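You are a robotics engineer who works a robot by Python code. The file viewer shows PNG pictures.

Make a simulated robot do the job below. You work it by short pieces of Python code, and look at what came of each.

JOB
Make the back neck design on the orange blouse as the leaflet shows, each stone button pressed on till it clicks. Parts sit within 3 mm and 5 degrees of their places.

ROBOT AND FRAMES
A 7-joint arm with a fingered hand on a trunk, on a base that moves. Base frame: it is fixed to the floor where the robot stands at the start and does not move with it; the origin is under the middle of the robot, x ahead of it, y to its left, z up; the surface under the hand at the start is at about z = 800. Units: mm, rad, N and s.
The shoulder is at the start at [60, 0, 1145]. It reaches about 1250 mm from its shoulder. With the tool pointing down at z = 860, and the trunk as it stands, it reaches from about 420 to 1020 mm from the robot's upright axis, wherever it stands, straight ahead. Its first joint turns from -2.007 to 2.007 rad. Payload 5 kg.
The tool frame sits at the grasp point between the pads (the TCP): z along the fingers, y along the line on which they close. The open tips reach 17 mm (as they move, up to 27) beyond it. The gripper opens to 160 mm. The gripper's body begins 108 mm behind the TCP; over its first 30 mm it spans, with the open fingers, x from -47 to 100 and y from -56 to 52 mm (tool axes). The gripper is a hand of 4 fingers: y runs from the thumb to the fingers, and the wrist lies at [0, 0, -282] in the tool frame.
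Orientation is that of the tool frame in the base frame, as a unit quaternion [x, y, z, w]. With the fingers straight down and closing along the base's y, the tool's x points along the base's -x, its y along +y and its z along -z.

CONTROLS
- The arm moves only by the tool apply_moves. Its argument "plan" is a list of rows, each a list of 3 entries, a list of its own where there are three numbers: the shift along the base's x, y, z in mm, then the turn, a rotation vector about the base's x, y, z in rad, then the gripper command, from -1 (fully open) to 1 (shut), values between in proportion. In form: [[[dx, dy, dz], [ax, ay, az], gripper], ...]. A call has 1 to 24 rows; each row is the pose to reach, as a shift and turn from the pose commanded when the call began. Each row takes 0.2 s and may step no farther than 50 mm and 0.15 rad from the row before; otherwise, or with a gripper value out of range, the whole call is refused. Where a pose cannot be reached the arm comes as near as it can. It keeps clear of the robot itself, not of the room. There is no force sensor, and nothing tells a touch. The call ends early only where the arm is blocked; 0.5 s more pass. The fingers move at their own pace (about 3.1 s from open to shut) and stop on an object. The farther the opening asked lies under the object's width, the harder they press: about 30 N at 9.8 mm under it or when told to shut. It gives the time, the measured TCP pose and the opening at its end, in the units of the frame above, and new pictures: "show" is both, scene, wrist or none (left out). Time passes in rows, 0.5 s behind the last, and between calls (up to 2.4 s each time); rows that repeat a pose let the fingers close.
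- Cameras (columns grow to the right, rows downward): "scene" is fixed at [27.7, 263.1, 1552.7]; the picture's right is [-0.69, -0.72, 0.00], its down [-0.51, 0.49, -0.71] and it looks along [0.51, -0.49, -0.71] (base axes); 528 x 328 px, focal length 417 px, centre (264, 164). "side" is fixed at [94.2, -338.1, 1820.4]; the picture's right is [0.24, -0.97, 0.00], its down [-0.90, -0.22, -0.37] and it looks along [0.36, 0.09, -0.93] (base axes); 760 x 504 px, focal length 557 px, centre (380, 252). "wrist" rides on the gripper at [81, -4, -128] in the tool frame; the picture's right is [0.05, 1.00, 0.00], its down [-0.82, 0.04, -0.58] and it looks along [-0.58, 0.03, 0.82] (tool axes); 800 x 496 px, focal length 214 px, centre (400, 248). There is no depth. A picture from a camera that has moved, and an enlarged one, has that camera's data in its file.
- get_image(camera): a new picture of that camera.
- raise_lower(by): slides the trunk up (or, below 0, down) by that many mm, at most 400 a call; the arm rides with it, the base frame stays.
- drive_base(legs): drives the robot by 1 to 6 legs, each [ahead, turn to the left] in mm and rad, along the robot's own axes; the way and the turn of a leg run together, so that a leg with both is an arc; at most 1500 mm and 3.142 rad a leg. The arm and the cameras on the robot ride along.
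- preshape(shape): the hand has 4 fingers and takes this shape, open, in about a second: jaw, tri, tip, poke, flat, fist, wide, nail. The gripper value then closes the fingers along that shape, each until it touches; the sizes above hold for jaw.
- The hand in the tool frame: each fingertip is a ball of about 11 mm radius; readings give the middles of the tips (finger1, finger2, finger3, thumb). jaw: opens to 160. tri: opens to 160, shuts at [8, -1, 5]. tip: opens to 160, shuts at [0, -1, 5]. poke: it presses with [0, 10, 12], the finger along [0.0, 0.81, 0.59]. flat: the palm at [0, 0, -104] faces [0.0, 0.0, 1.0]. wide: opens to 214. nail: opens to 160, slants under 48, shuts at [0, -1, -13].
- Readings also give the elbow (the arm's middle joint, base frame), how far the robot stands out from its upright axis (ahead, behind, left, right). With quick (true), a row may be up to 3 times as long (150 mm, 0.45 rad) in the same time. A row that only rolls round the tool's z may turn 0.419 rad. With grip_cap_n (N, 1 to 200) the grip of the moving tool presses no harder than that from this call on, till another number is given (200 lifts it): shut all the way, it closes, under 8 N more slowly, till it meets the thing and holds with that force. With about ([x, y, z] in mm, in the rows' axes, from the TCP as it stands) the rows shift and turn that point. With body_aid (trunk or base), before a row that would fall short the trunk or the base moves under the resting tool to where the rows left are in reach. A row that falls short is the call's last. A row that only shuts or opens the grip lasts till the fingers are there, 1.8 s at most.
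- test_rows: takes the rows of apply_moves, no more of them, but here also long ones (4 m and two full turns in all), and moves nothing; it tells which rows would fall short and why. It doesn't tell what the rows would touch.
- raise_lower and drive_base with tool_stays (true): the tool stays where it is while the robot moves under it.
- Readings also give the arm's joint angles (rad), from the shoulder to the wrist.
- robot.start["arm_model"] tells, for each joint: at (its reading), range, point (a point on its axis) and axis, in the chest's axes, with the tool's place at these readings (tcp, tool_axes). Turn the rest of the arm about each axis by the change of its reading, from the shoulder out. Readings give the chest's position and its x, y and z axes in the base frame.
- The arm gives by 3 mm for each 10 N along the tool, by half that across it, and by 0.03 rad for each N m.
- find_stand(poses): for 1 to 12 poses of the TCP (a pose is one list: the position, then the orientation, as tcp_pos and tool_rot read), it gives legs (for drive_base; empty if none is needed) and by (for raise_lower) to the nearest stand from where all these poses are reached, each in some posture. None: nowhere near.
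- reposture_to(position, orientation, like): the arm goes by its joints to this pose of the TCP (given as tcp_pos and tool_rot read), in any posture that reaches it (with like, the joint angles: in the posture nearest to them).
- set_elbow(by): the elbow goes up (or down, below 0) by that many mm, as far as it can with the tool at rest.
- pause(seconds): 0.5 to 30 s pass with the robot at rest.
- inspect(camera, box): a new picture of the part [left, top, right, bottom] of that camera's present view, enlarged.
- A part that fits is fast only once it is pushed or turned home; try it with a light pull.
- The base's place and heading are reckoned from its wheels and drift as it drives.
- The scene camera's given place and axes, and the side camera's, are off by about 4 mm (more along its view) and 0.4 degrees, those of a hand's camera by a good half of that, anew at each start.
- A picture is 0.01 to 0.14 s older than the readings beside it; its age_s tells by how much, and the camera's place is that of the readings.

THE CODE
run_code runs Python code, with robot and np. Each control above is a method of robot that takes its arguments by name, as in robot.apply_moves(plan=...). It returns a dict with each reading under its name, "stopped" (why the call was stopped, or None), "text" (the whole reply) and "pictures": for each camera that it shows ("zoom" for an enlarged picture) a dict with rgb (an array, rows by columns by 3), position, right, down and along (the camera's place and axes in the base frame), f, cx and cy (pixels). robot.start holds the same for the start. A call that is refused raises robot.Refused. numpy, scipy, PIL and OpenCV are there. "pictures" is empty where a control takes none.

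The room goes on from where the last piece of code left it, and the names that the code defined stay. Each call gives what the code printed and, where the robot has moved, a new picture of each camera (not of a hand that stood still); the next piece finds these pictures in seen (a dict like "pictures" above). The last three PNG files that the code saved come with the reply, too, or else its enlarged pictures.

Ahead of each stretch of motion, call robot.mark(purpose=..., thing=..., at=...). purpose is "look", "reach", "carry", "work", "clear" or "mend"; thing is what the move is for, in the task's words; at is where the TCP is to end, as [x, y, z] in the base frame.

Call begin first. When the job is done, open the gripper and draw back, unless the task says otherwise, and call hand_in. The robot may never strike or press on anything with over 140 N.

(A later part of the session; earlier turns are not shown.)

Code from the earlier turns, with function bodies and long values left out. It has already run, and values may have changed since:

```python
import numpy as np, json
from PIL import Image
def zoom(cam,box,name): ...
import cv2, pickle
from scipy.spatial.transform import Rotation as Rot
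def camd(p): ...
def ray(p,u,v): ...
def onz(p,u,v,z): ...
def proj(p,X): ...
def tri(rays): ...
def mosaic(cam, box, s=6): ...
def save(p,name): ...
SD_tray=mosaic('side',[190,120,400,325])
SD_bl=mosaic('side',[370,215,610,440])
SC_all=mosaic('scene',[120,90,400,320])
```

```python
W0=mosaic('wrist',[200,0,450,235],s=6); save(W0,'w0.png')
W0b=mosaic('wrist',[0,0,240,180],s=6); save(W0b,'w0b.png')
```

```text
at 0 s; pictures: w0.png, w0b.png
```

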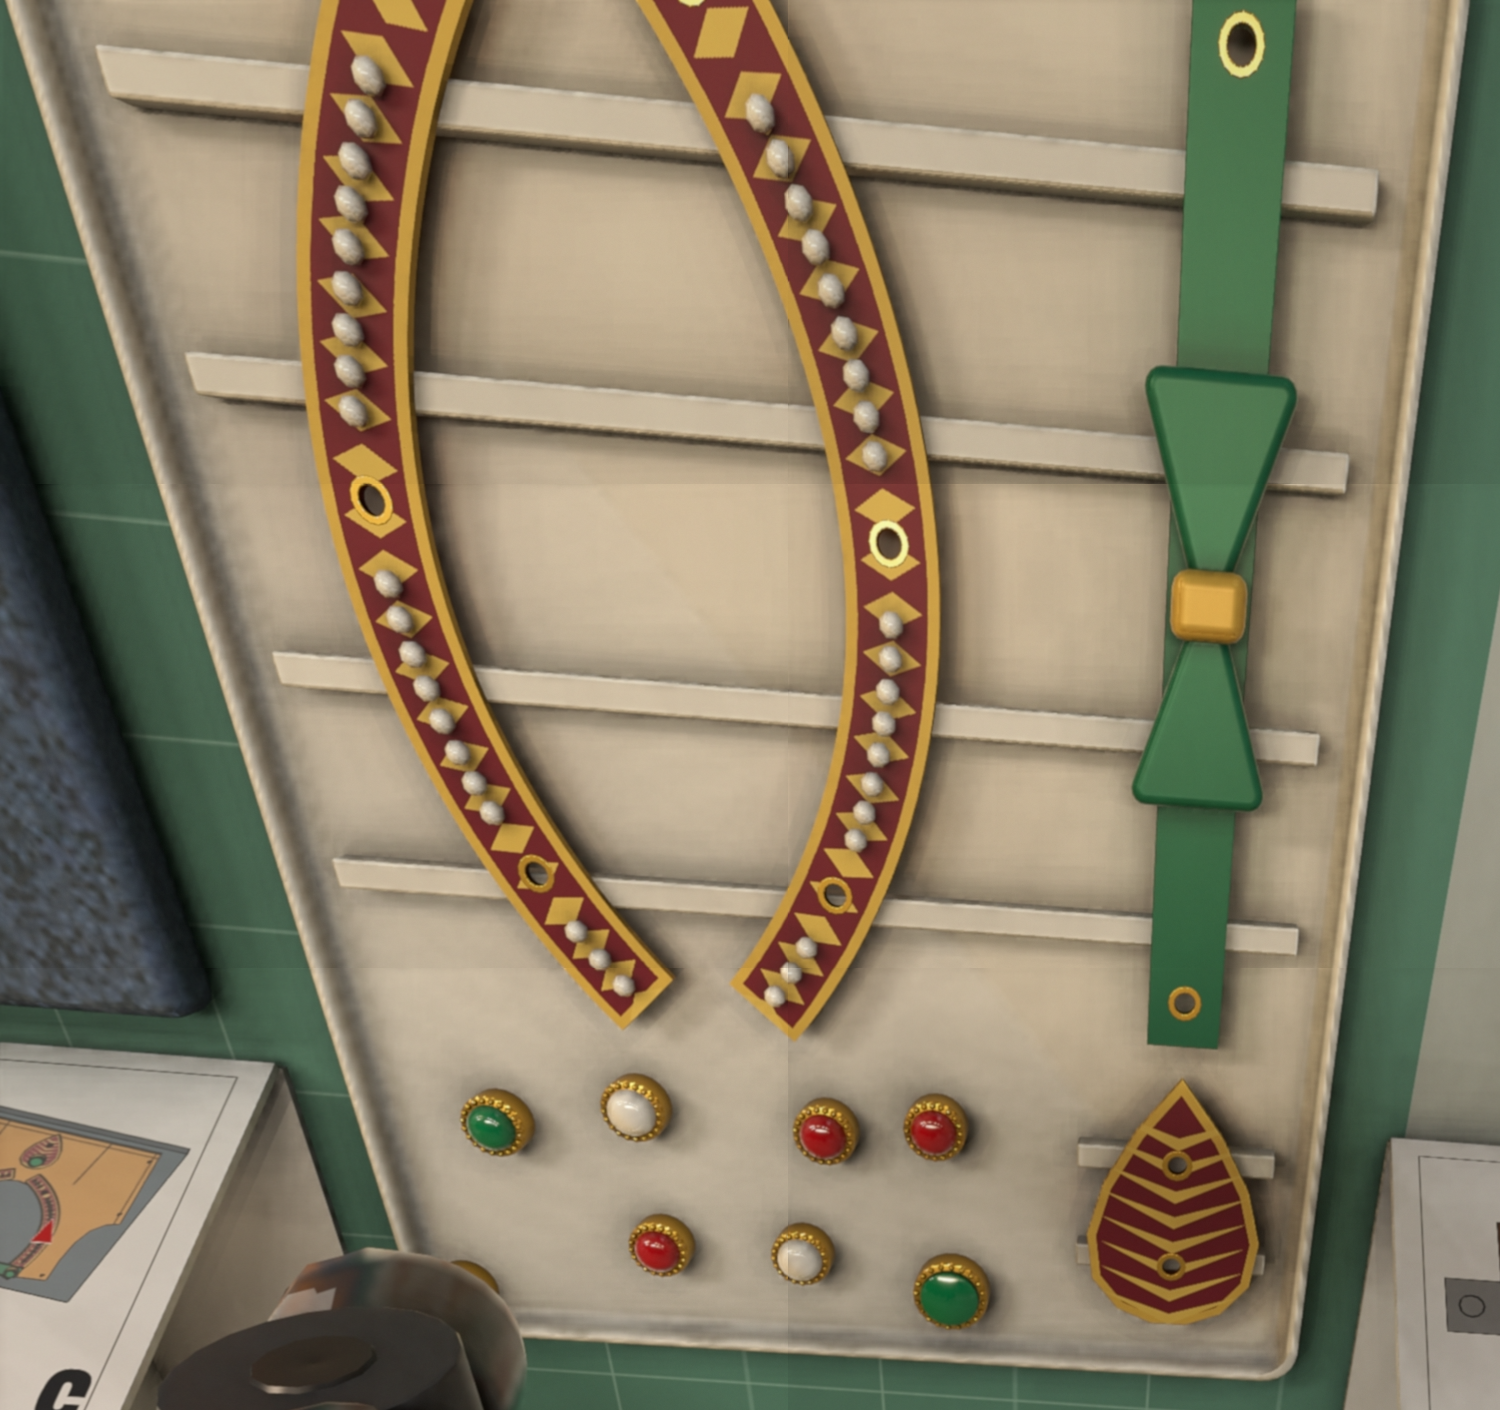

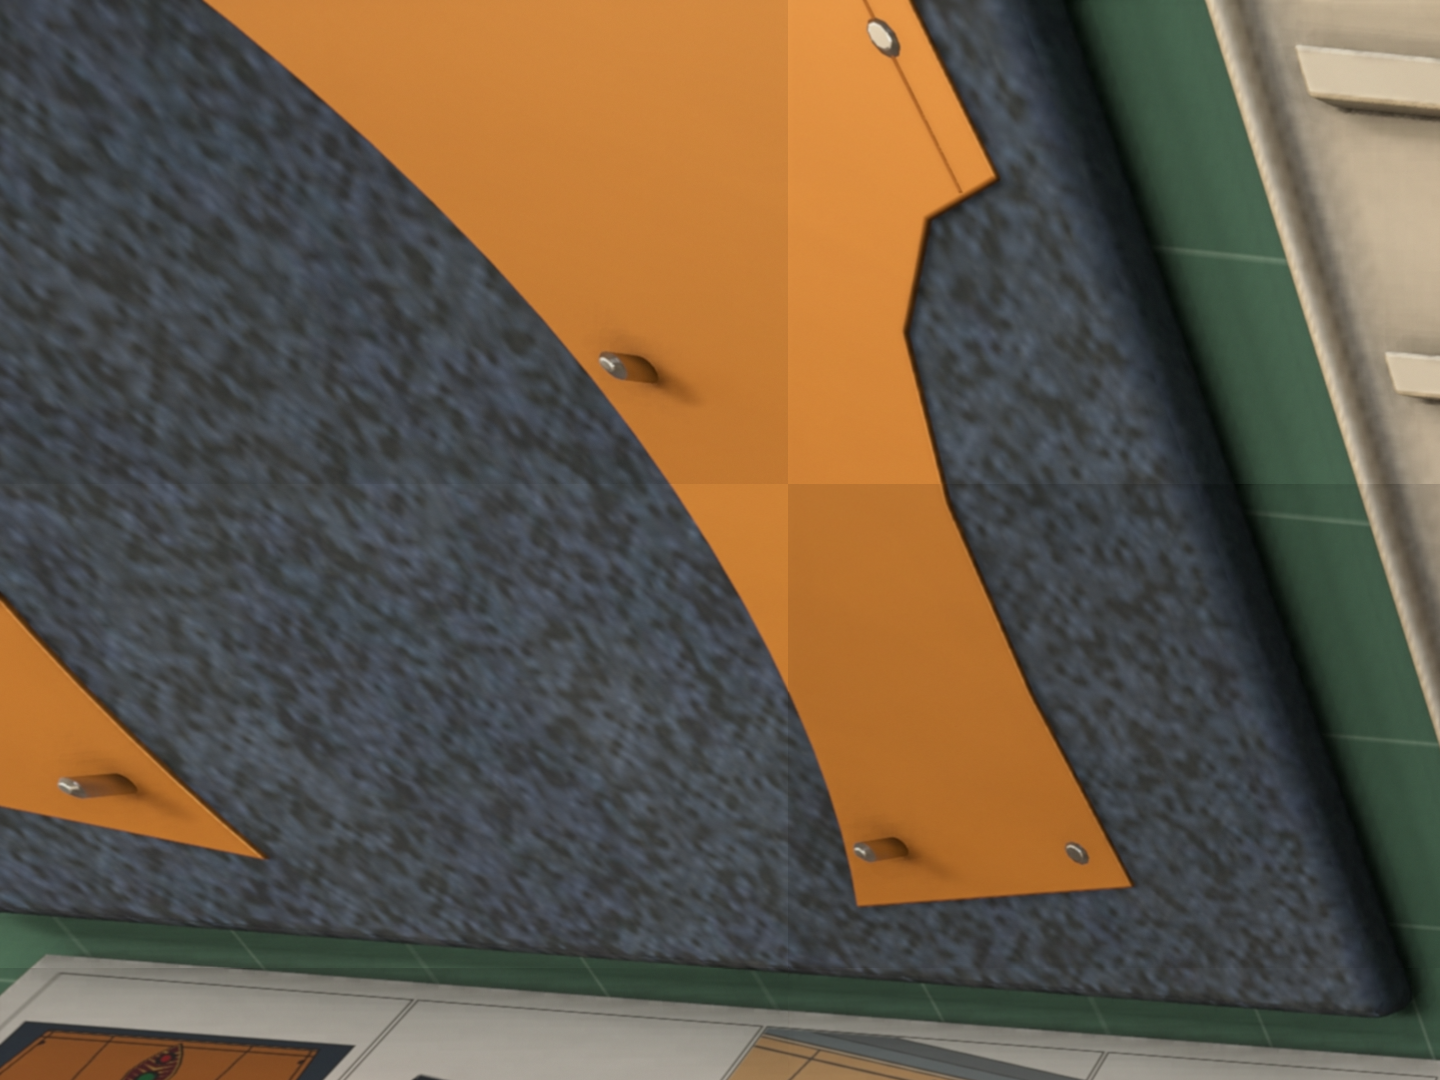

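```python
from scipy.optimize import least_squares
obs0={
'A1':[(SD_tray,668,506),(SC_all,581,696),(W0,834,895)],
'A2':[(SD_tray,528,715),(SC_all,678,861),(W0,888,544)],
'A3':[(SD_tray,541,1008),(SC_all,932,971)],
'B1':[(SD_tray,912,563),(SC_all,750,582),(W0,536,873)],
'B2':[(SD_tray,905,805),(SC_all,936,674),(W0,371,500)],
'B3':[(SD_tray,715,1051),(SC_all,1047,877)],
'T1':[(SD_tray,399,379),(SC_all,318,810),(W0,1184,1003)],
'T2':[(SD_tray,194,914),(SC_all,665,1177),(W0,1241,44)],
'P1':[(SD_tray,479,164),(SC_all,188,676),(W0,1171,1266)],
'P2':[(SD_tray,446,251),(SC_all,240,730),(W0,1177,1164)],
'cLi':[(SD_bl,583,89),(SC_all,1136,259),(W0b,857,906)],
'cLo':[(SD_bl,334,63),(SC_all,1026,354),(W0b,1132,886)],
'cRi':[(SD_bl,1064,205),(SC_all,1366,111),(W0b,267,859)],
'cRo':[(SD_bl,1309,297),(SC_all,1490,54)],
'cLa':[(SD_bl,102,445),(SC_all,1217,592),(W0b,997,178)],
'pLs':[(SD_bl,361,90),(SC_all,1056,351),(W0b,1076,853)],
'pLa':[(SD_bl,123,512),(SC_all,1275,603),(W0b,882,37)],
'pLb':[(SD_bl,79,921),(SC_all,1570,768)],
'pRs':[(SD_bl,1272,311),(SC_all,1489,69)],
'L1':[(SD_bl,513,107),(SC_all,1132,282),(W0b,860,851)],
'L2':[(SD_bl,441,397),(SC_all,1307,406),(W0b,607,362)],
'L3':[(SD_bl,547,653),(SC_all,1519,441)],
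'R1':[(SD_bl,1131,257),(SC_all,1424,93),(W0b,65,786)],
'R2':[(SD_bl,1082,557),(SC_all,1600,197)],
'G':[(SD_tray,705,171),(SC_all,330,553),(W0,951,1297)],
'w1':[(SD_tray,835,231),(SC_all,449,507),(W0,801,1256)],
'r3':[(SD_tray,969,261),(SC_all,543,450),(W0,659,1248)],
'g2':[(SD_tray,1188,252),(SC_all,645,343)],
'r1':[(SD_tray,662,318),(SC_all,422,634),(W0,934,1130)],
'r2':[(SD_tray,765,331),(SC_all,490,581),(W0,824,1134)],
'w2':[(SD_tray,931,379),(SC_all,615,511),(W0,633,1110)],
'g1':[(SD_tray,1067,389),(SC_all,689,446),(W0,494,1125)],
'rail1':[(SD_tray,1090,587),(SC_all,850,506),(W0,337,885)],
'rail4':[(SD_tray,963,1034),(SC_all,1137,732),(W0,103,92)],
'rail4l':[(SD_tray,127,829),(SC_all,542,1198),(W0,1376,213)],
}
for c,n in((SD_tray,'side'),(SD_bl,'side'),(SC_all,'scene'),(W0,'wrist'),(W0b,'wrist')): c['cam']=n
def corr(p,x):
    # x: 3 shift (camera axes), 3 rot (camera axes)
    B=np.stack([p['right'],p['down'],p['along']],1)
    U,_,Vt=np.linalg.svd(B);B=U@Vt
    B2=B@Rot.from_rotvec(x[3:6]).as_matrix()
    q=dict(p);q['position']=p['position']+B@x[:3];q['right'],q['down'],q['along']=B2.T
    return q
names=list(obs0)
X0=np.array([tri([ray(c,u,v) for c,u,v in obs0[n]])[0] for n in names])
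ci={'side':0,'scene':1,'wrist':2}
def res(x):
    C=x[:18].reshape(3,6);X=x[18:].reshape(-1,3);r=[]
    for n,P in zip(names,X):
        for c,u,v in obs0[n]:
            r+=list((proj(corr(c,C[ci[c['cam']]]),P)-[u,v])/1.0)
    for i,s in enumerate((1,1,0.5)):
        r+=list(C[i]/(s*np.array([3,3,5,.005,.005,.005])))
    # level
    idx={n:i for i,n in enumerate(names)}
    for grp in (['A1','A2','A3','B1','B2','B3'],['cLi','cLo','cRi','cRo','cLa'],['G','w1','r3','g2','r1','r2','w2','g1'][1:]):
        zz=np.array([X[idx[g],2] for g in grp]); r+=list((zz-zz.mean())/0.3)
    return np.array(r)
sol=least_squares(res,np.r_[np.zeros(18),X0.ravel()],loss='soft_l1',x_scale='jac')
CC=sol.x[:18].reshape(3,6);print(CC.round(4))
PT={n:P for n,P in zip(names,sol.x[18:].reshape(-1,3))}
for n in names:
    print(n,PT[n].round(1),[np.round(proj(corr(c,CC[ci[c['cam']]]),PT[n])-[u,v],1).tolist() for c,u,v in obs0[n]])
```

```text
[[ 6.9000e-02  1.7718e+00  1.3963e+00 -5.0000e-03 -1.0000e-04  1.6000e-03]
 [-1.7047e+00 -1.0980e-01 -1.1903e+00 -1.6000e-03 -3.2000e-03 -1.2000e-03]
 [-2.2200e-01  1.4920e-01 -2.5280e-01  1.0000e-04  1.0000e-03  2.0000e-04]]
A1 [537.2 -68.8 814.8] [[-0.1, -0.3], [0.2, -0.1], [0.0, -0.1]]
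A2 [454.1 -46.1 814.9] [[0.4, -0.6], [0.1, 0.6], [0.1, -0.2]]
A3 [359.3 -79.8 814.9] [[0.0, 0.1], [-0.1, -0.0]]
B1 [ 535.9 -153.4  814.9] [[-0.2, -0.3], [0.4, 0.3], [-0.1, 0.1]]
B2 [ 452.1 -173.5  814.9] [[0.0, 0.2], [-0.1, 0.2], [-0.0, 0.1]]
B3 [ 358.7 -136.9  814.8] [[-0.2, -0.4], [0.5, 0.1]]
T1 [562.2  33.7 813.9] [[0.2, -0.2], [0.3, 0.0], [0.3, -0.0]]
T2 [363.5  36.8 814.7] [[0.2, 0.1], [0.2, -0.2], [0.4, 0.0]]
P1 [649.7  33.2 813.1] [[0.2, -0.0], [-0.2, -0.3], [0.2, -0.4]]
P2 [613.3  33.6 813.6] [[-0.2, 0.5], [-0.0, -0.0], [-0.1, 0.4]]
cLi [ 556.2 -401.2  822.7] [[0.3, 0.0], [0.2, -0.8], [0.6, -0.5]]
cLo [ 546.6 -320.7  822.6] [[0.5, -0.8], [-0.1, 0.4], [0.1, -0.6]]
cRi [ 552.4 -558.4  822.5] [[0.1, -0.4], [-1.1, 1.1], [-0.5, -0.1]]
cRo [ 539.  -637.9  822.7] [[0.3, 0.1], [-0.5, 0.6]]
cLa [ 402.  -277.   822.5] [[0.3, -0.5], [-0.9, 0.1], [-0.1, -0.4]]
pLs [ 538.7 -331.1  823.5] [[0.1, -0.3], [0.3, -0.3], [0.2, -0.2]]
pLa [ 381.9 -288.2  823.5] [[-0.2, 0.1], [-0.1, 0.7], [-0.4, 0.3]]
pLb [ 256.4 -304.2  824.3] [[-0.0, 0.2], [-0.2, -0.1]]
pRs [ 531.  -626.5  824.1] [[-0.0, -0.2], [0.3, 0.2]]
L1 [ 539.3 -379.6  833.8] [[-0.5, 0.6], [1.6, -2.1], [0.3, 0.4]]
L2 [ 438.8 -376.1  830.9] [[-1.0, 0.6], [1.1, -0.0], [-0.2, 1.0]]
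L3 [ 366.9 -423.3  830. ] [[0.0, -0.0], [0.0, 0.0]]
R1 [ 534.3 -578.5  833.8] [[-0.4, 0.3], [1.6, -1.1], [0.2, 0.3]]
R2 [ 434.3 -576.6  830.9] [[-0.0, 0.1], [-0.1, -0.1]]
G [666.6 -43.5 811.1] [[-0.0, -0.2], [-0.6, 0.2], [-0.6, -0.3]]
w1 [654.1 -93.9 810.8] [[-0.3, -0.0], [0.6, 0.2], [-0.0, 0.4]]
r3 [ 653.5 -142.   810.7] [[-0.3, -0.3], [0.3, 0.1], [-0.2, 0.1]]
g2 [ 674.5 -214.9  810.8] [[0.1, 0.0], [-0.1, 0.2]]
r1 [607.1 -45.3 810.7] [[-0.3, 0.3], [-0.0, -0.6], [-0.0, 0.1]]
r2 [610.4 -81.1 810.8] [[-0.3, 0.3], [-0.0, 0.2], [-0.3, 0.5]]
w2 [ 605.7 -141.3  810.8] [[0.1, 0.6], [-0.2, 0.4], [-0.1, 0.5]]
g1 [ 612.9 -187.1  810.8] [[0.1, 0.1], [-0.4, 1.1], [-0.5, 0.3]]
rail1 [ 542.4 -212.8  812. ] [[0.6, 0.2], [-1.2, -2.7], [0.5, -1.2]]
rail4 [ 383.  -211.   811.5] [[0.9, 0.3], [-0.9, -1.9], [0.7, -0.6]]
rail4l [387.1  69.2 810.6] [[-0.3, -0.1], [-0.3, 0.2], [-0.5, -0.1]]
at 0 s; pictures: none, as the robot has not moved
```

```python
def cc(p): return corr(p,CC[ci[p['cam']]])
def ortho(p,x0,x1,y0,y1,z,k=4,grid=10):
    # up = +x, left = +y
    xs=x1-(np.arange(int((x1-x0)*k))+.5)/k; ys=y1-(np.arange(int((y1-y0)*k))+.5)/k
    G=np.stack(list(np.meshgrid(xs,ys,indexing='ij'))+[np.full((len(xs),len(ys)),z)],-1)
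    uv=proj(p,G).astype(np.float32)-0.5
    im=cv2.remap(p['rgb'],uv[...,0],uv[...,1],cv2.INTER_CUBIC).copy()
    if grid:
        ov=im.copy()
        for x in np.arange(np.ceil(x0/grid)*grid,x1,grid):
            r=int(round((x1-x)*k)); cv2.line(ov,(0,r),(im.shape[1],r),(0,255,255),1)
        for y in np.arange(np.ceil(y0/grid)*grid,y1,grid):
            c=int(round((y1-y)*k)); cv2.line(ov,(c,0),(c,im.shape[0]),(0,255,255),1)
        im=cv2.addWeighted(im,.75,ov,.25,0)
        st=grid*(2 if grid*k<45 else 1)
        for x in np.arange(np.ceil(x0/st)*st,x1,st): cv2.putText(im,'%g'%x,(2,int((x1-x)*k)),0,.4,(255,255,255),1)
        for y in np.arange(np.ceil(y0/st)*st,y1,st): cv2.putText(im,'%g'%y,(int((y1-y)*k),12),0,.4,(255,255,255),1)
    return im
save(ortho(cc(SD_tray),320,710,-250,100,814.8,k=3.5),'o1.png')
save(ortho(cc(SD_bl),230,590,-680,-260,822.6,k=3),'o2.png')
for n,(u,v,z) in {'R3':(884,739,830.7),'Q1':(672,909,830.7),'Q2':(648,1030,830.7)}.items():
    PT[n]=onz(cc(SD_bl),u,v,z);print(n,PT[n])
D=lambda a,b:np.linalg.norm((PT[a]-PT[b])[:2]).round(1)
for a,b in [('A3','A2'),('A2','A1'),('A3','A1'),('B3','B2'),('B2','B1'),('B3','B1'),('L1','L2'),('L2','L3'),('L1','L3'),('R1','R2'),('R2','R3'),('R1','R3'),('T1','T2'),('L1','R1'),('P1','P2'),('Q1','Q2')]: print(a,b,D(a,b))
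print(robot.start['text'])
```

```text
R3 [ 364.36167423 -526.1107396   830.7       ]
Q1 [ 299.57969593 -472.98169248  830.7       ]
Q2 [ 263.50581288 -472.11376332  830.7       ]
A3 A2 100.7
A2 A1 86.1
A3 A1 178.3
B3 B2 100.4
B2 B1 86.2
B3 B1 178.0
L1 L2 100.6
L2 L3 86.0
L1 L3 177.8
R1 R2 100.0
R2 R3 86.3
R1 R3 177.8
T1 T2 198.8
L1 R1 198.9
P1 P2 36.4
Q1 Q2 36.1
time_s: 0.0
tcp_pos: [539.9, 37.1, 1089.8]
tool_rot: [0.0, 1.0, 0.0, 0.0]
grip_width: 159.9
shape: jaw
fingertips: [[30.1, 90.1, 7.3], [0.2, 89.3, 7.4], [-30.6, 90.4, 6.7], [0.1, -92.1, 3.8]]
joint angles: [0.389, 0.131, 0.501, 2.157, -0.082, 0.873, -1.41]
elbow: [164.5, -18.0, 1633.9]
trunk travel left (down, up): [-500.0, 490.0]
robot x, y, heading: [0.4, -1.3, 0.003]
stands out: [599.0, 310.0, 350.0, 350.0]
chest position: [0.7, -0.0, 1145.8]
chest axes: [[1.0, 0.0, 0.0], [0.0, 1.0, -0.0001], [0.0, 0.0001, 1.0]]
at 0 s; pictures: o1.png, o2.png
```

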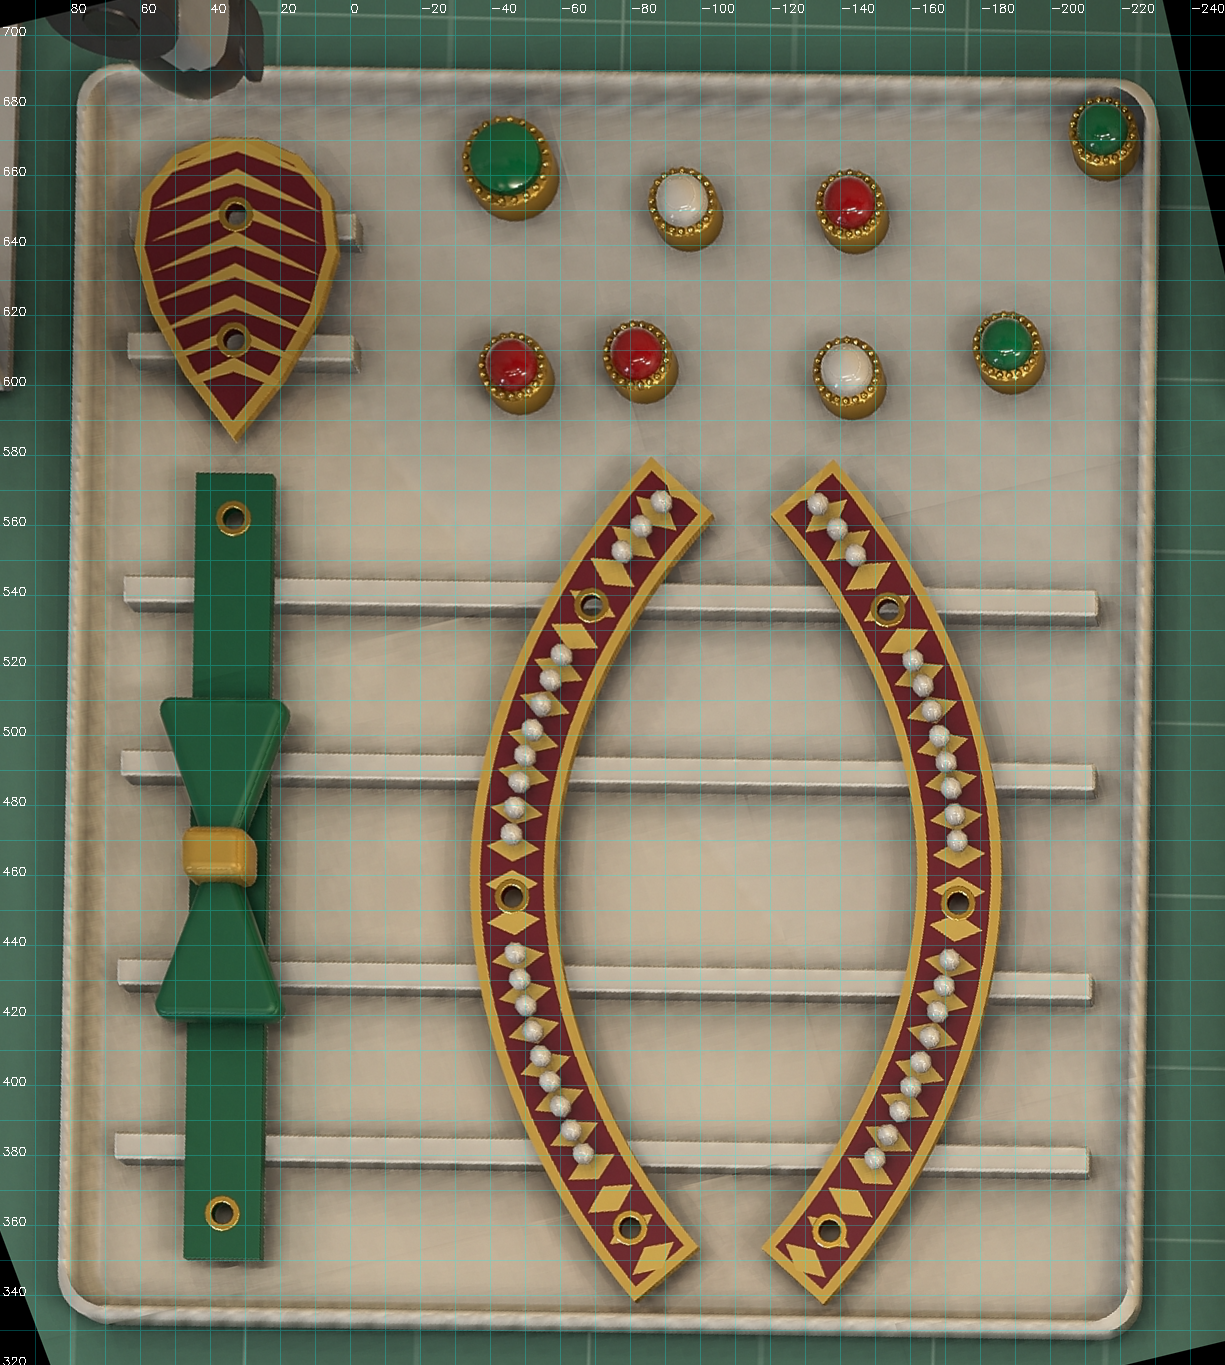

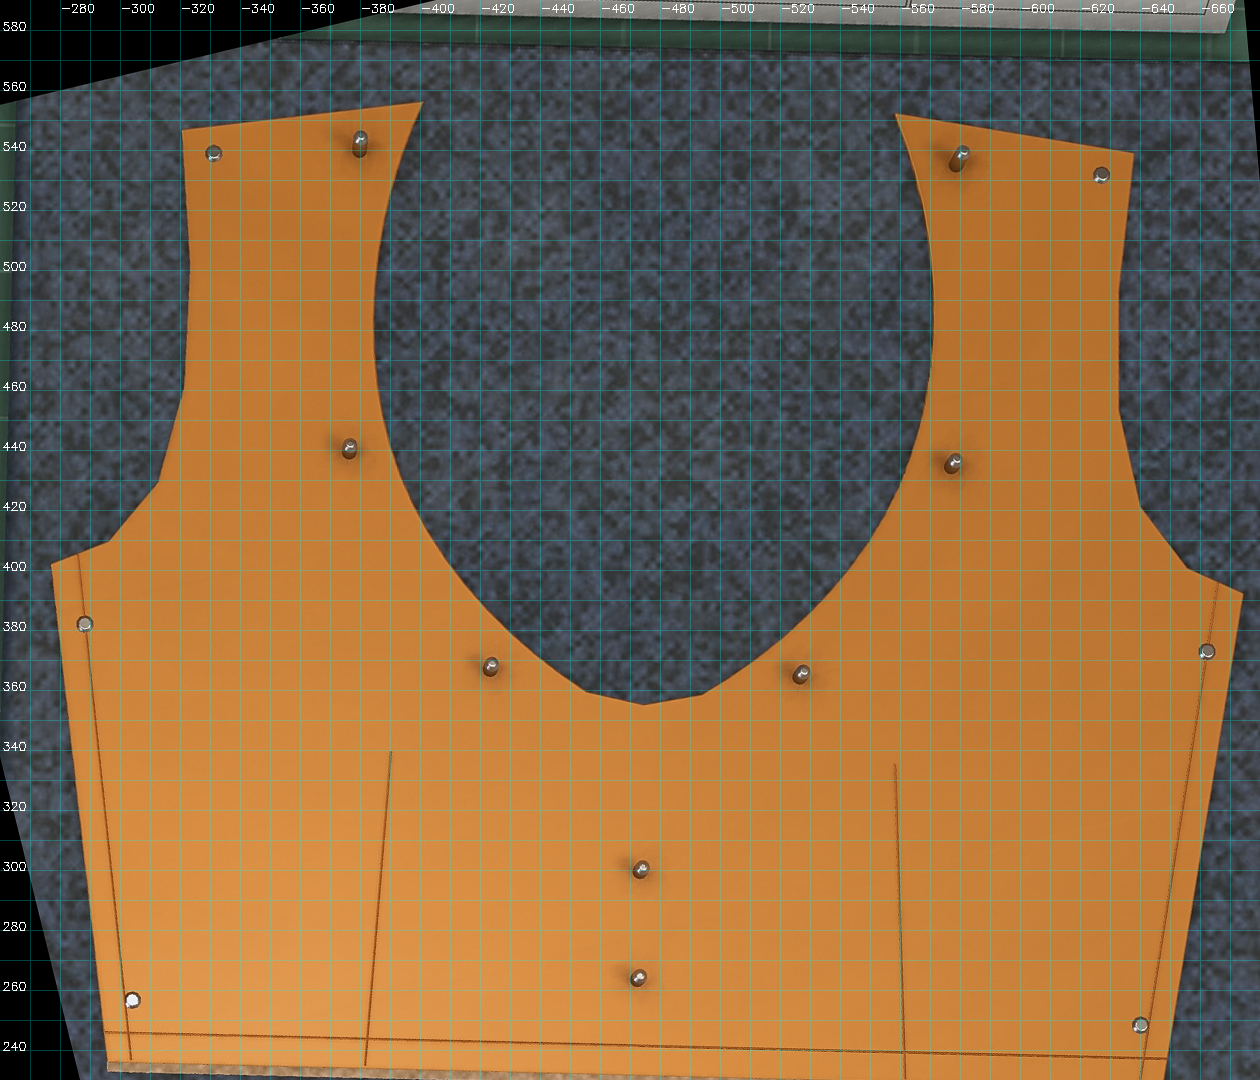

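```python
R0=Rot.from_quat([0,1,0,0])
def Ryaw(deg): return Rot.from_euler('z',deg,degrees=True)*R0
S={'pos':np.array([539.9,37.1,1089.8]),'rot':R0,'g':-1.0}
def gw(w): return float(np.clip(1-w/80,-1,1))
def show(r):
    q=Rot.from_quat(r['tool_rot']); e=(q*R0.inv()).as_euler('xyz',degrees=True)
    print('t',r['time_s'],'pos',r['tcp_pos'],'rpy',e.round(2),'w',r['grip_width'],'stop',r['stopped'],'cmd',S['pos'].round(1))
    print('  tips',r['fingertips'],'q',r['joint angles'],'elbow',r['elbow'])
robot.mark(purpose='reach',thing='left neck border',at=[458,-173.6,826])
r=robot.preshape(shape='nail'); print(r['text'])
print(robot.test_rows(plan=[[[-82,-211,-265],[0,0,0],0.5],[[-82,-211,-200],[0,0,0],0.5],[[-90,-300,-190],[0,0,-1.4],0.5],[[-107,-414,-190],[0,0,-2.8],0.5],[[-107,-414,-255],[0,0,-2.8],0.5]])['text'])
```

```text
time_s: 0.9
tcp_pos: [540.0, 37.2, 1089.8]
tool_rot: [0.0, 1.0, 0.0, 0.0]
grip_width: 159.9
shape: nail
fingertips: [[30.6, 122.1, -13.0], [0.2, 89.3, 7.4], [-29.4, 121.9, -12.9], [-0.1, -93.2, 3.4]]
joint angles: [0.389, 0.131, 0.501, 2.157, -0.082, 0.873, -1.41]
elbow: [164.5, -18.0, 1633.9]
trunk travel left (down, up): [-500.0, 490.0]
robot x, y, heading: [0.4, -1.3, 0.003]
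stands out: [599.0, 310.0, 350.0, 350.0]
chest position: [0.7, -0.0, 1145.8]
chest axes: [[1.0, 0.0, -0.0001], [0.0, 1.0, -0.0001], [0.0001, 0.0001, 1.0]]
every row is in reach
fingertips at the last pose, as now bent (base frame): [[501.0, -481.0, 848.0], [462.0, -461.0, 828.0], [445.0, -501.0, 848.0], [401.0, -289.0, 831.0]]
at 1 s; pictures: scene, wrist, side
```

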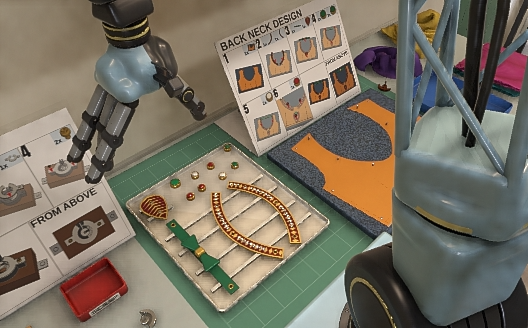

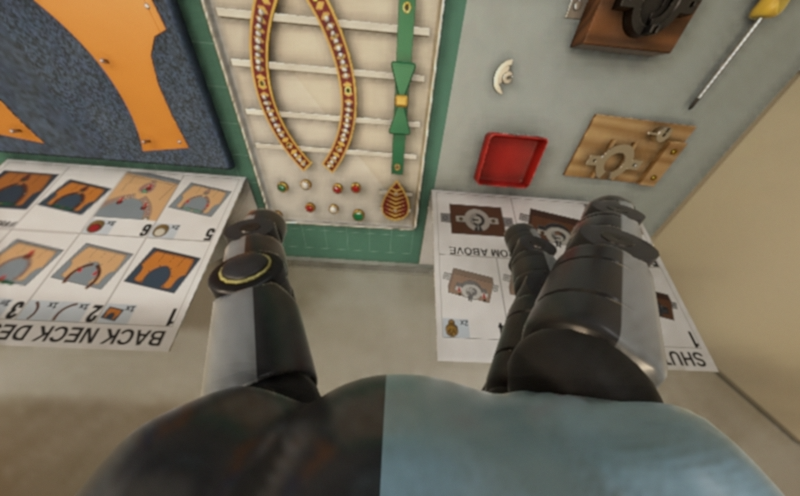

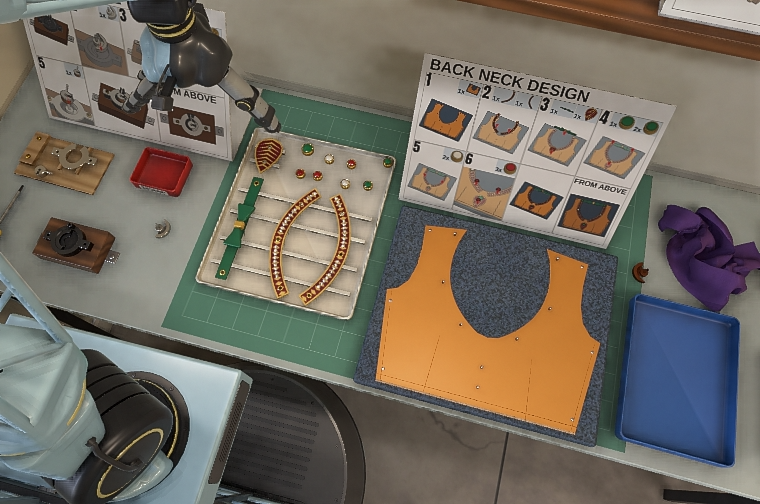

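```python
from scipy.interpolate import PchipInterpolator
LOG=[]
def rows_for(wps,n=None,vmax=42,wmax=0.14,ease=True):
    # wps: list of (pos, Rot, g); smooth path from the commanded pose
    P=[S['pos']]+[np.array(w[0],float) for w in wps]
    Rs=[S['rot']]+[w[1] for w in wps]
    G=[S['g']]+[w[2] for w in wps]
    dr=[(Rs[i+1]*Rs[i].inv()).as_rotvec() for i in range(len(wps))]
    L=[max(np.linalg.norm(P[i+1]-P[i])/vmax,np.linalg.norm(dr[i])/wmax,0.3) for i in range(len(wps))]
    T=np.r_[0,np.cumsum(L)]
    if n is None: n=int(np.ceil(T[-1]*1.15))+1
    u=np.arange(1,n+1)/n
    if ease:
        uu=np.linspace(0,1,401); v=np.minimum(1,np.minimum(uu,1-uu)/0.15+0.25); s=np.cumsum(v); s=(s-s[0])/(s[-1]-s[0]); u=np.interp(u,uu,s)
    fp=PchipInterpolator(T,np.array(P)) if len(P)>2 else (lambda t:P[0]+(P[1]-P[0])*t/T[-1])
    out=[]
    for t in u*T[-1]:
        i=min(np.searchsorted(T,t,side='right')-1,len(wps)-1); a=(t-T[i])/(T[i+1]-T[i])
        out.append((np.array(fp(t)),Rot.from_rotvec(dr[i]*a)*Rs[i],G[i+1]))
    return out
def run(rows,test=False,**kw):
    r=None
    for k in range(0,len(rows),24):
        ch=rows[k:k+24]
        plan=[[(p-S['pos']).round(3).tolist(),(R*S['rot'].inv()).as_rotvec().round(5).tolist(),float(g)] for p,R,g in ch]
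        if test:
            print(robot.test_rows(plan=plan)['text']); continue
        r=robot.apply_moves(plan=plan,**kw)
        S['pos'],S['rot'],S['g']=np.array(ch[-1][0],float),ch[-1][1],ch[-1][2]
        S['last']=r; LOG.append((S['pos'].copy(),S['rot'],S['g'],{a:b for a,b in r.items() if a!='pictures'}))
        show(r)
        if r['stopped']: print(r['text']); break
    return r
def go(wps,n=None,**kw):
    k2={a:kw.pop(a) for a in('vmax','wmax','ease') if a in kw}
    return run(rows_for(wps,n,**k2),**kw)
r=go([([458,-173.6,890],Ryaw(0),gw(36))],n=13)
print(r['text'])
```

```text
t 4.0 pos [456.5, -172.6, 889.5] rpy [0.11 0.   0.  ] w 36.1 stop None cmd [ 458.  -173.6  890. ]
  tips [[28.9, 121.9, -12.3], [0.1, 28.3, -12.0], [-30.5, 121.9, -12.5], [-0.8, -30.8, -13.9]] q [0.648, 0.408, 0.264, 2.391, -0.286, 0.37, -1.709] elbow [254.4, -133.7, 1584.8]
time_s: 4.0
tcp_pos: [456.5, -172.6, 889.5]
tool_rot: [0.0, 1.0, 0.001, 0.0]
grip_width: 36.1
shape: nail
fingertips: [[28.9, 121.9, -12.3], [0.1, 28.3, -12.0], [-30.5, 121.9, -12.5], [-0.8, -30.8, -13.9]]
joint angles: [0.648, 0.408, 0.264, 2.391, -0.286, 0.37, -1.709]
elbow: [254.4, -133.7, 1584.8]
joints allow a turn about the tool's z of: [6.109, -2.094]
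trunk travel left (down, up): [-500.0, 490.0]
robot x, y, heading: [0.4, -1.3, 0.003]
stands out: [514.0, 310.0, 350.0, 350.0]
chest position: [0.6, -0.1, 1145.8]
chest axes: [[1.0, 0.0, 0.0], [0.0, 1.0, 0.0], [0.0, 0.0, 1.0]]
at 4 s; pictures: scene, wrist, side
```

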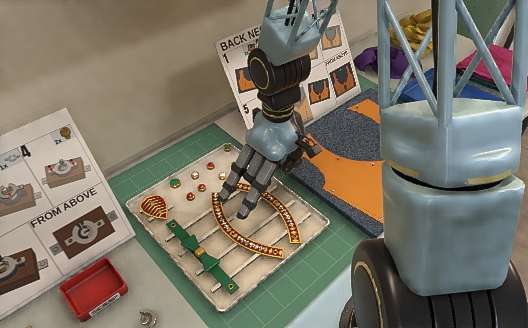

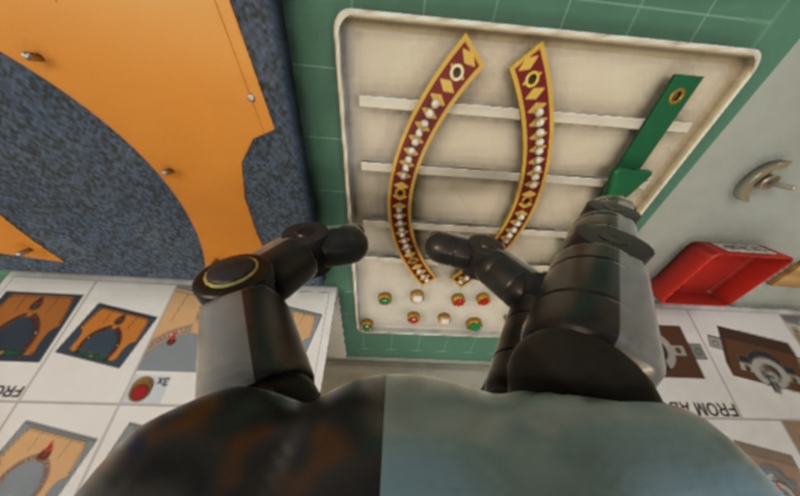

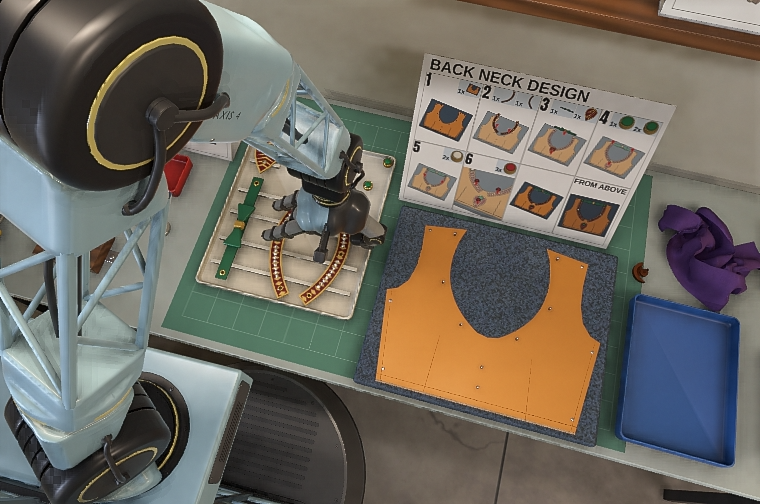

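```python
W1=mosaic('wrist',[270,0,580,340],s=5); W1['cam']='wrist'; save(W1,'w1.png')
W1b=mosaic('wrist',[0,0,290,290],s=5); W1b['cam']='wrist'; save(W1b,'w1b.png')
t=mosaic('side',[250,170,400,280]); save(t,'t.png')
```

```text
at 4 s; pictures: w1.png, w1b.png, t.png
```

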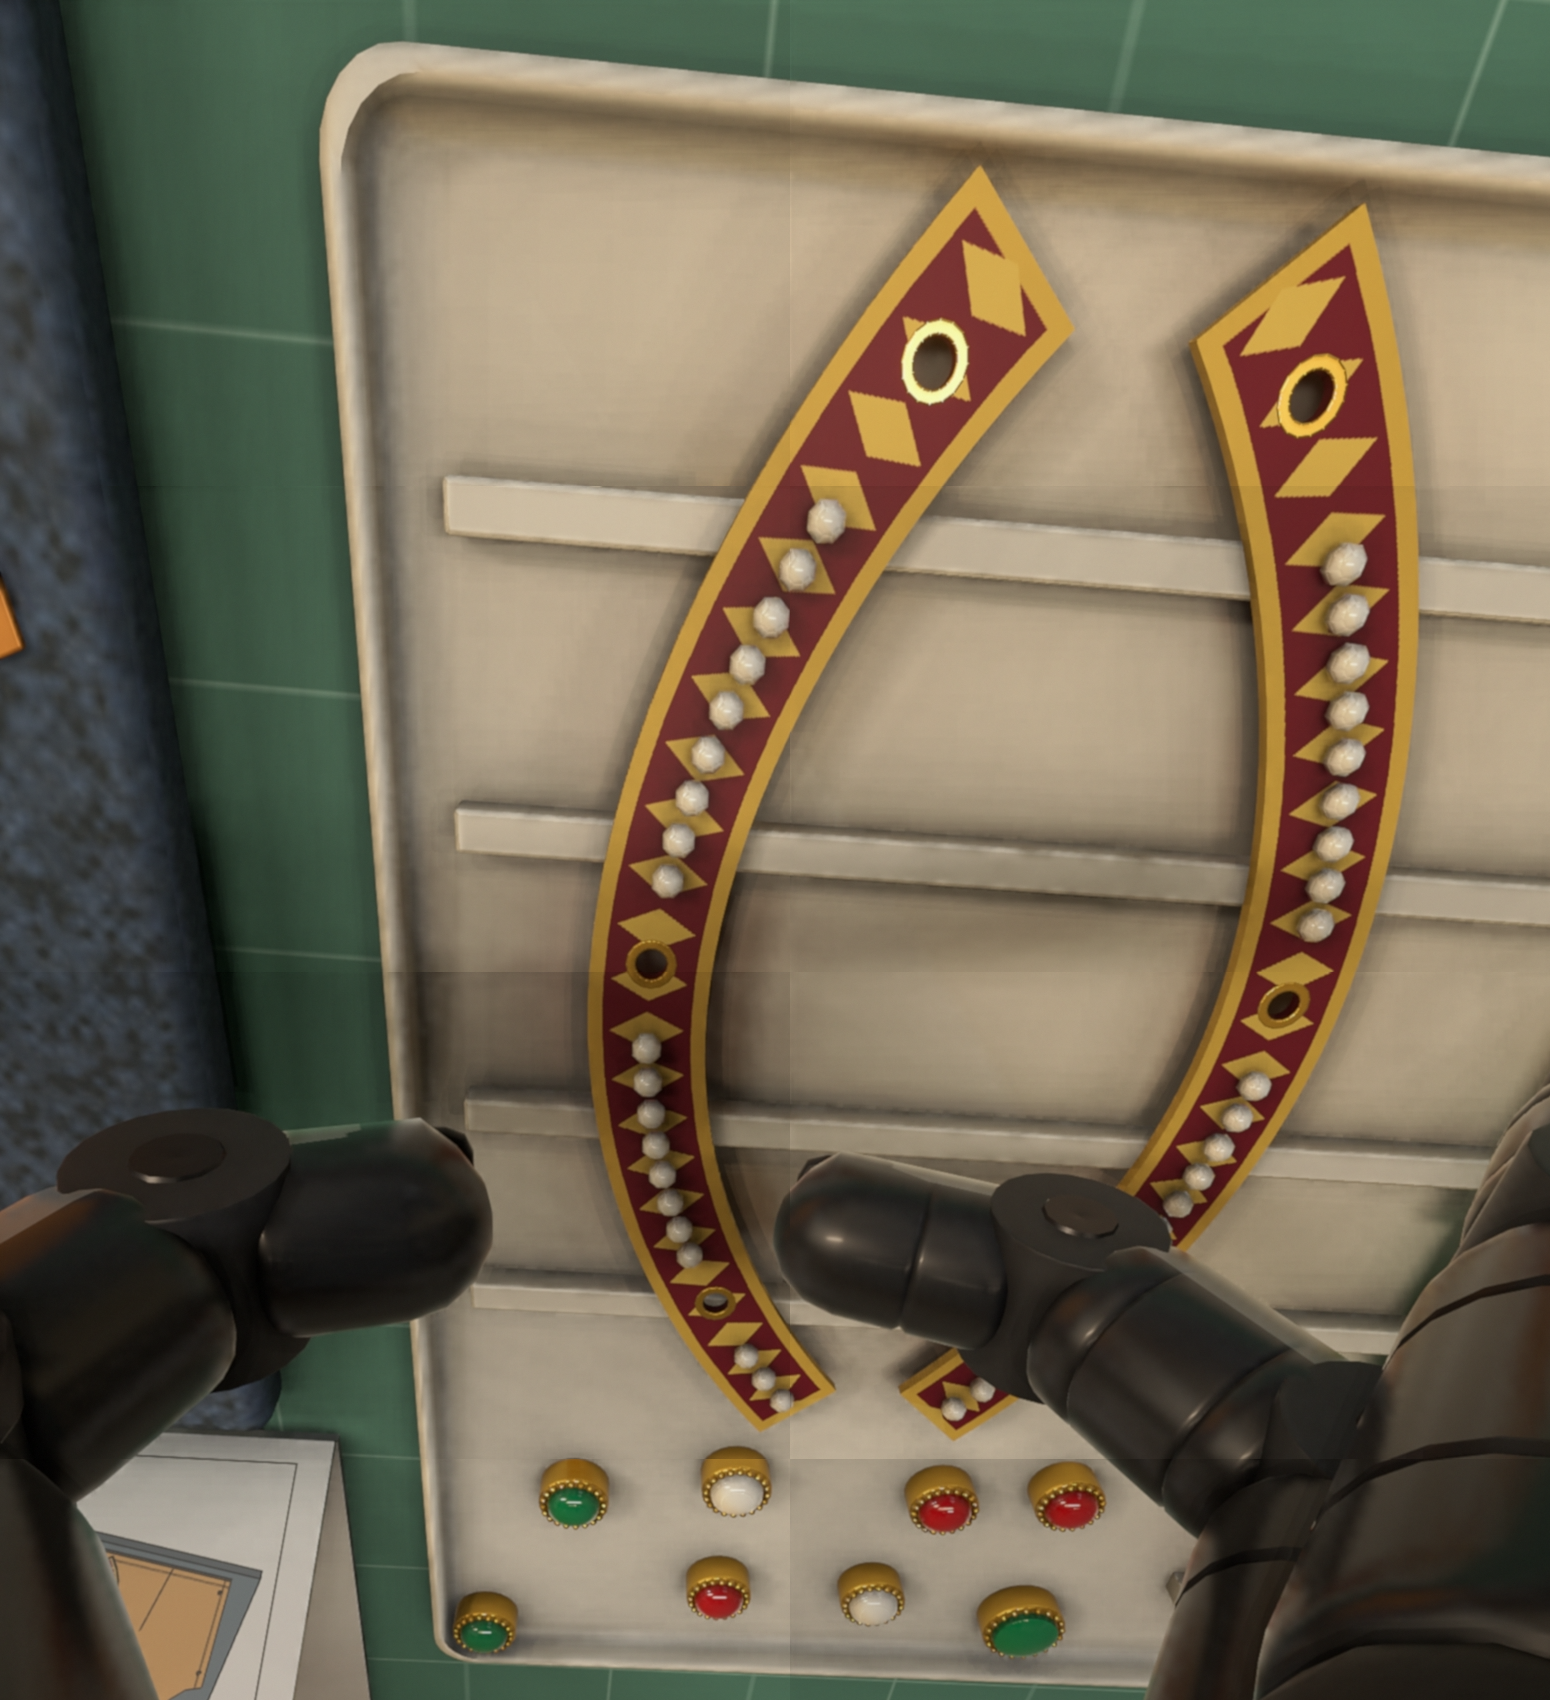

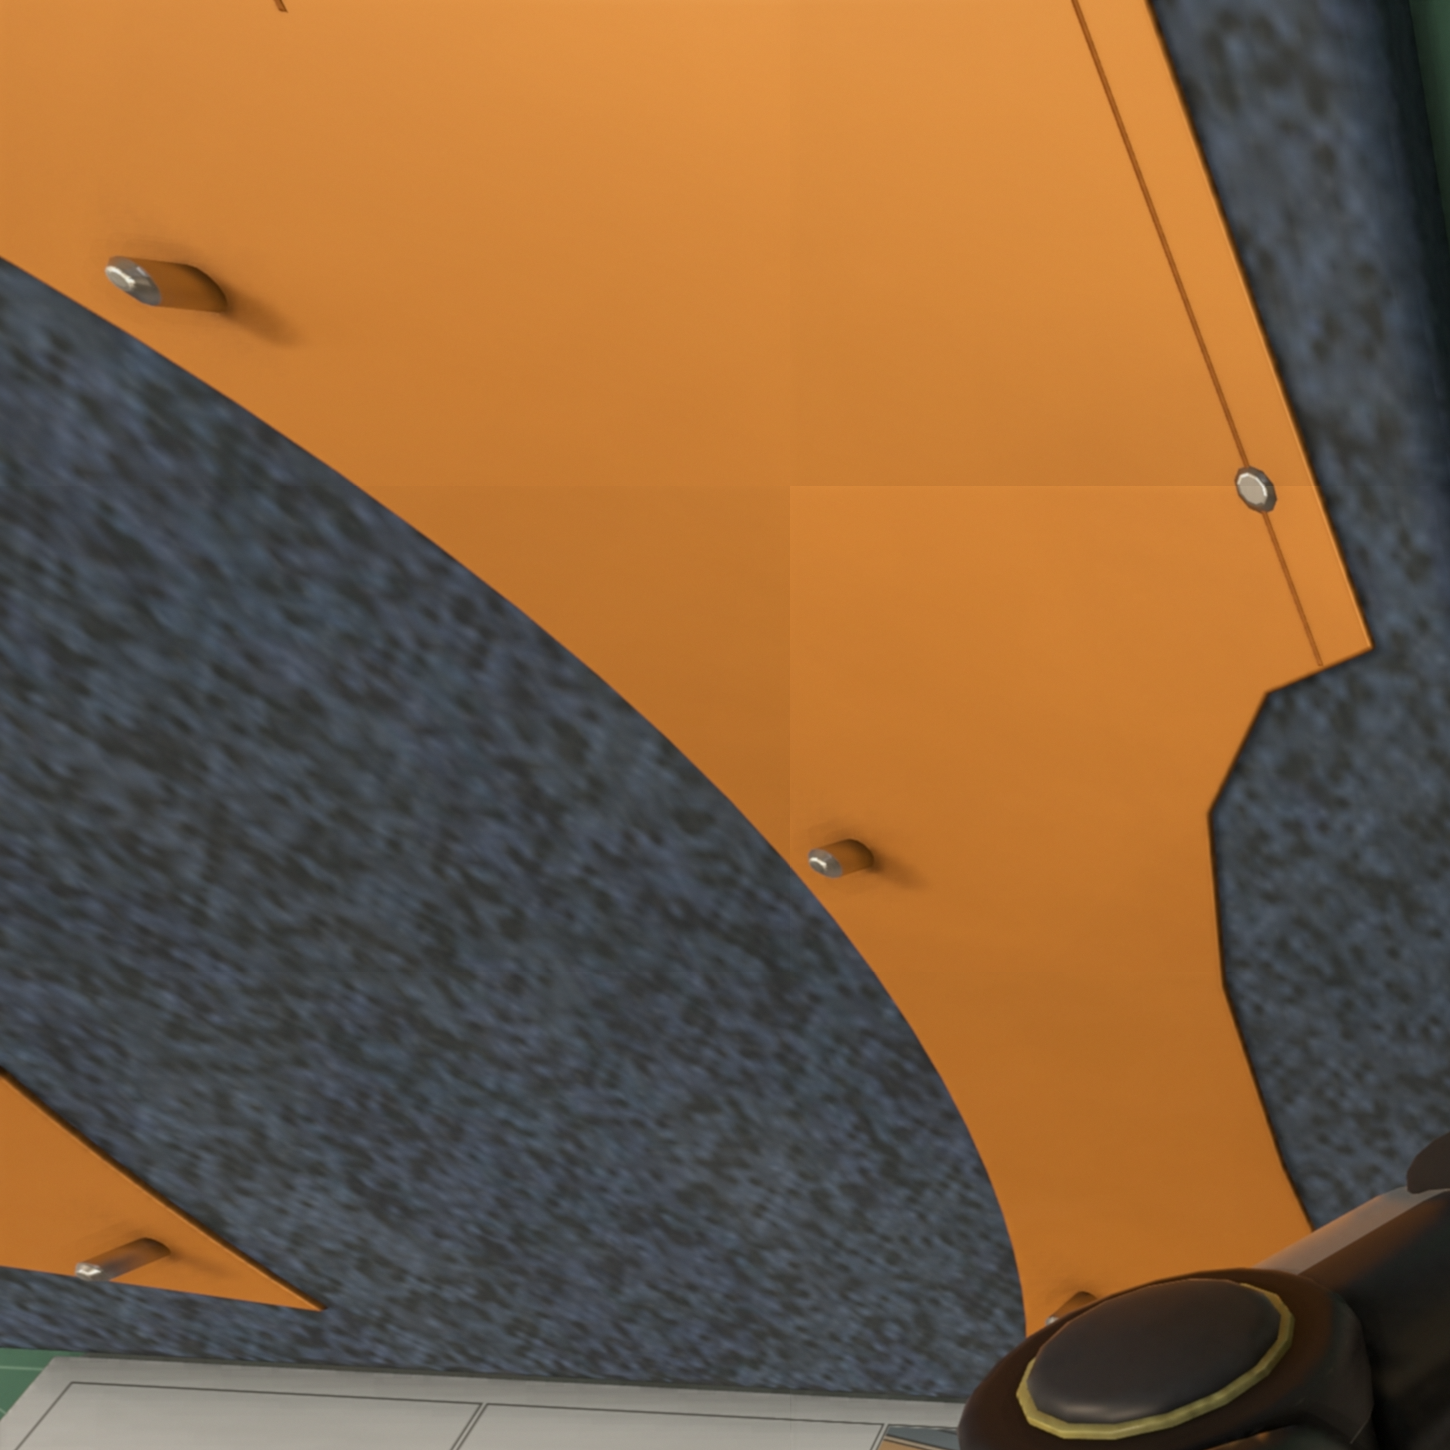

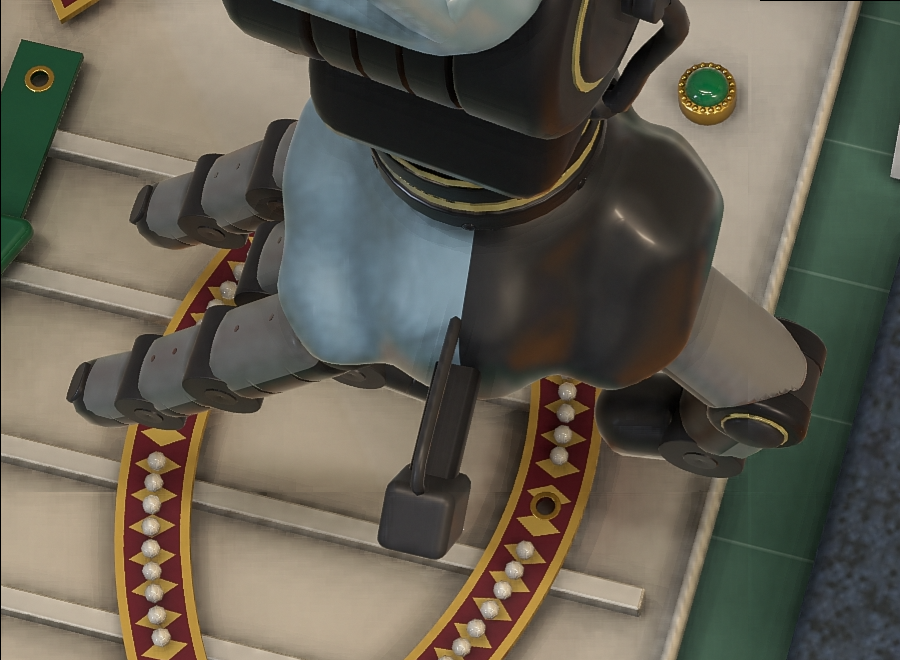

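```python
def toolcam(p,r):
    R=Rot.from_quat(r['tool_rot']);t=np.array(r['tcp_pos'])
    return R.inv().apply(p['position']-t).round(2),[R.inv().apply(p[k]).round(4) for k in('right','down','along')]
print(toolcam(W0,robot.start)); print(toolcam(W1,r)); print(W1['position'],W1['right'],W1['down'],W1['along'])
rr=robot.get_image(camera='wrist'); print(rr['text']); print(toolcam(rr['pictures']['wrist'],r))
Wf=mosaic('wrist',[320,205,470,285],s=10); Wf['cam']='wrist'; save(Wf,'wf.png')
t=mosaic('scene',[200,140,320,240],s=10); save(t,'t.png')
```

```text
(array([  82.3,   -4.3, -126.9]), [array([5.270e-02, 9.986e-01, 1.000e-04]), array([-0.8155,  0.043 , -0.577 ]), array([-0.5763,  0.0303,  0.8167])])
(array([  82.2 ,   -5.65, -126.71]), [array([5.250e-02, 9.986e-01, 3.000e-04]), array([-0.8151,  0.043 , -0.5778]), array([-0.5769,  0.0301,  0.8162])])
[ 374.3 -178.5 1016.2] [-0.0525  0.9986  0.0017] [0.8151 0.0418 0.5779] [ 0.5769  0.0317 -0.8161]
taken
(array([  82.2 ,   -5.65, -126.71]), [array([5.250e-02, 9.986e-01, 3.000e-04]), array([-0.8151,  0.043 , -0.5778]), array([-0.5769,  0.0301,  0.8162])])
at 4 s; pictures: wf.png, t.png
```

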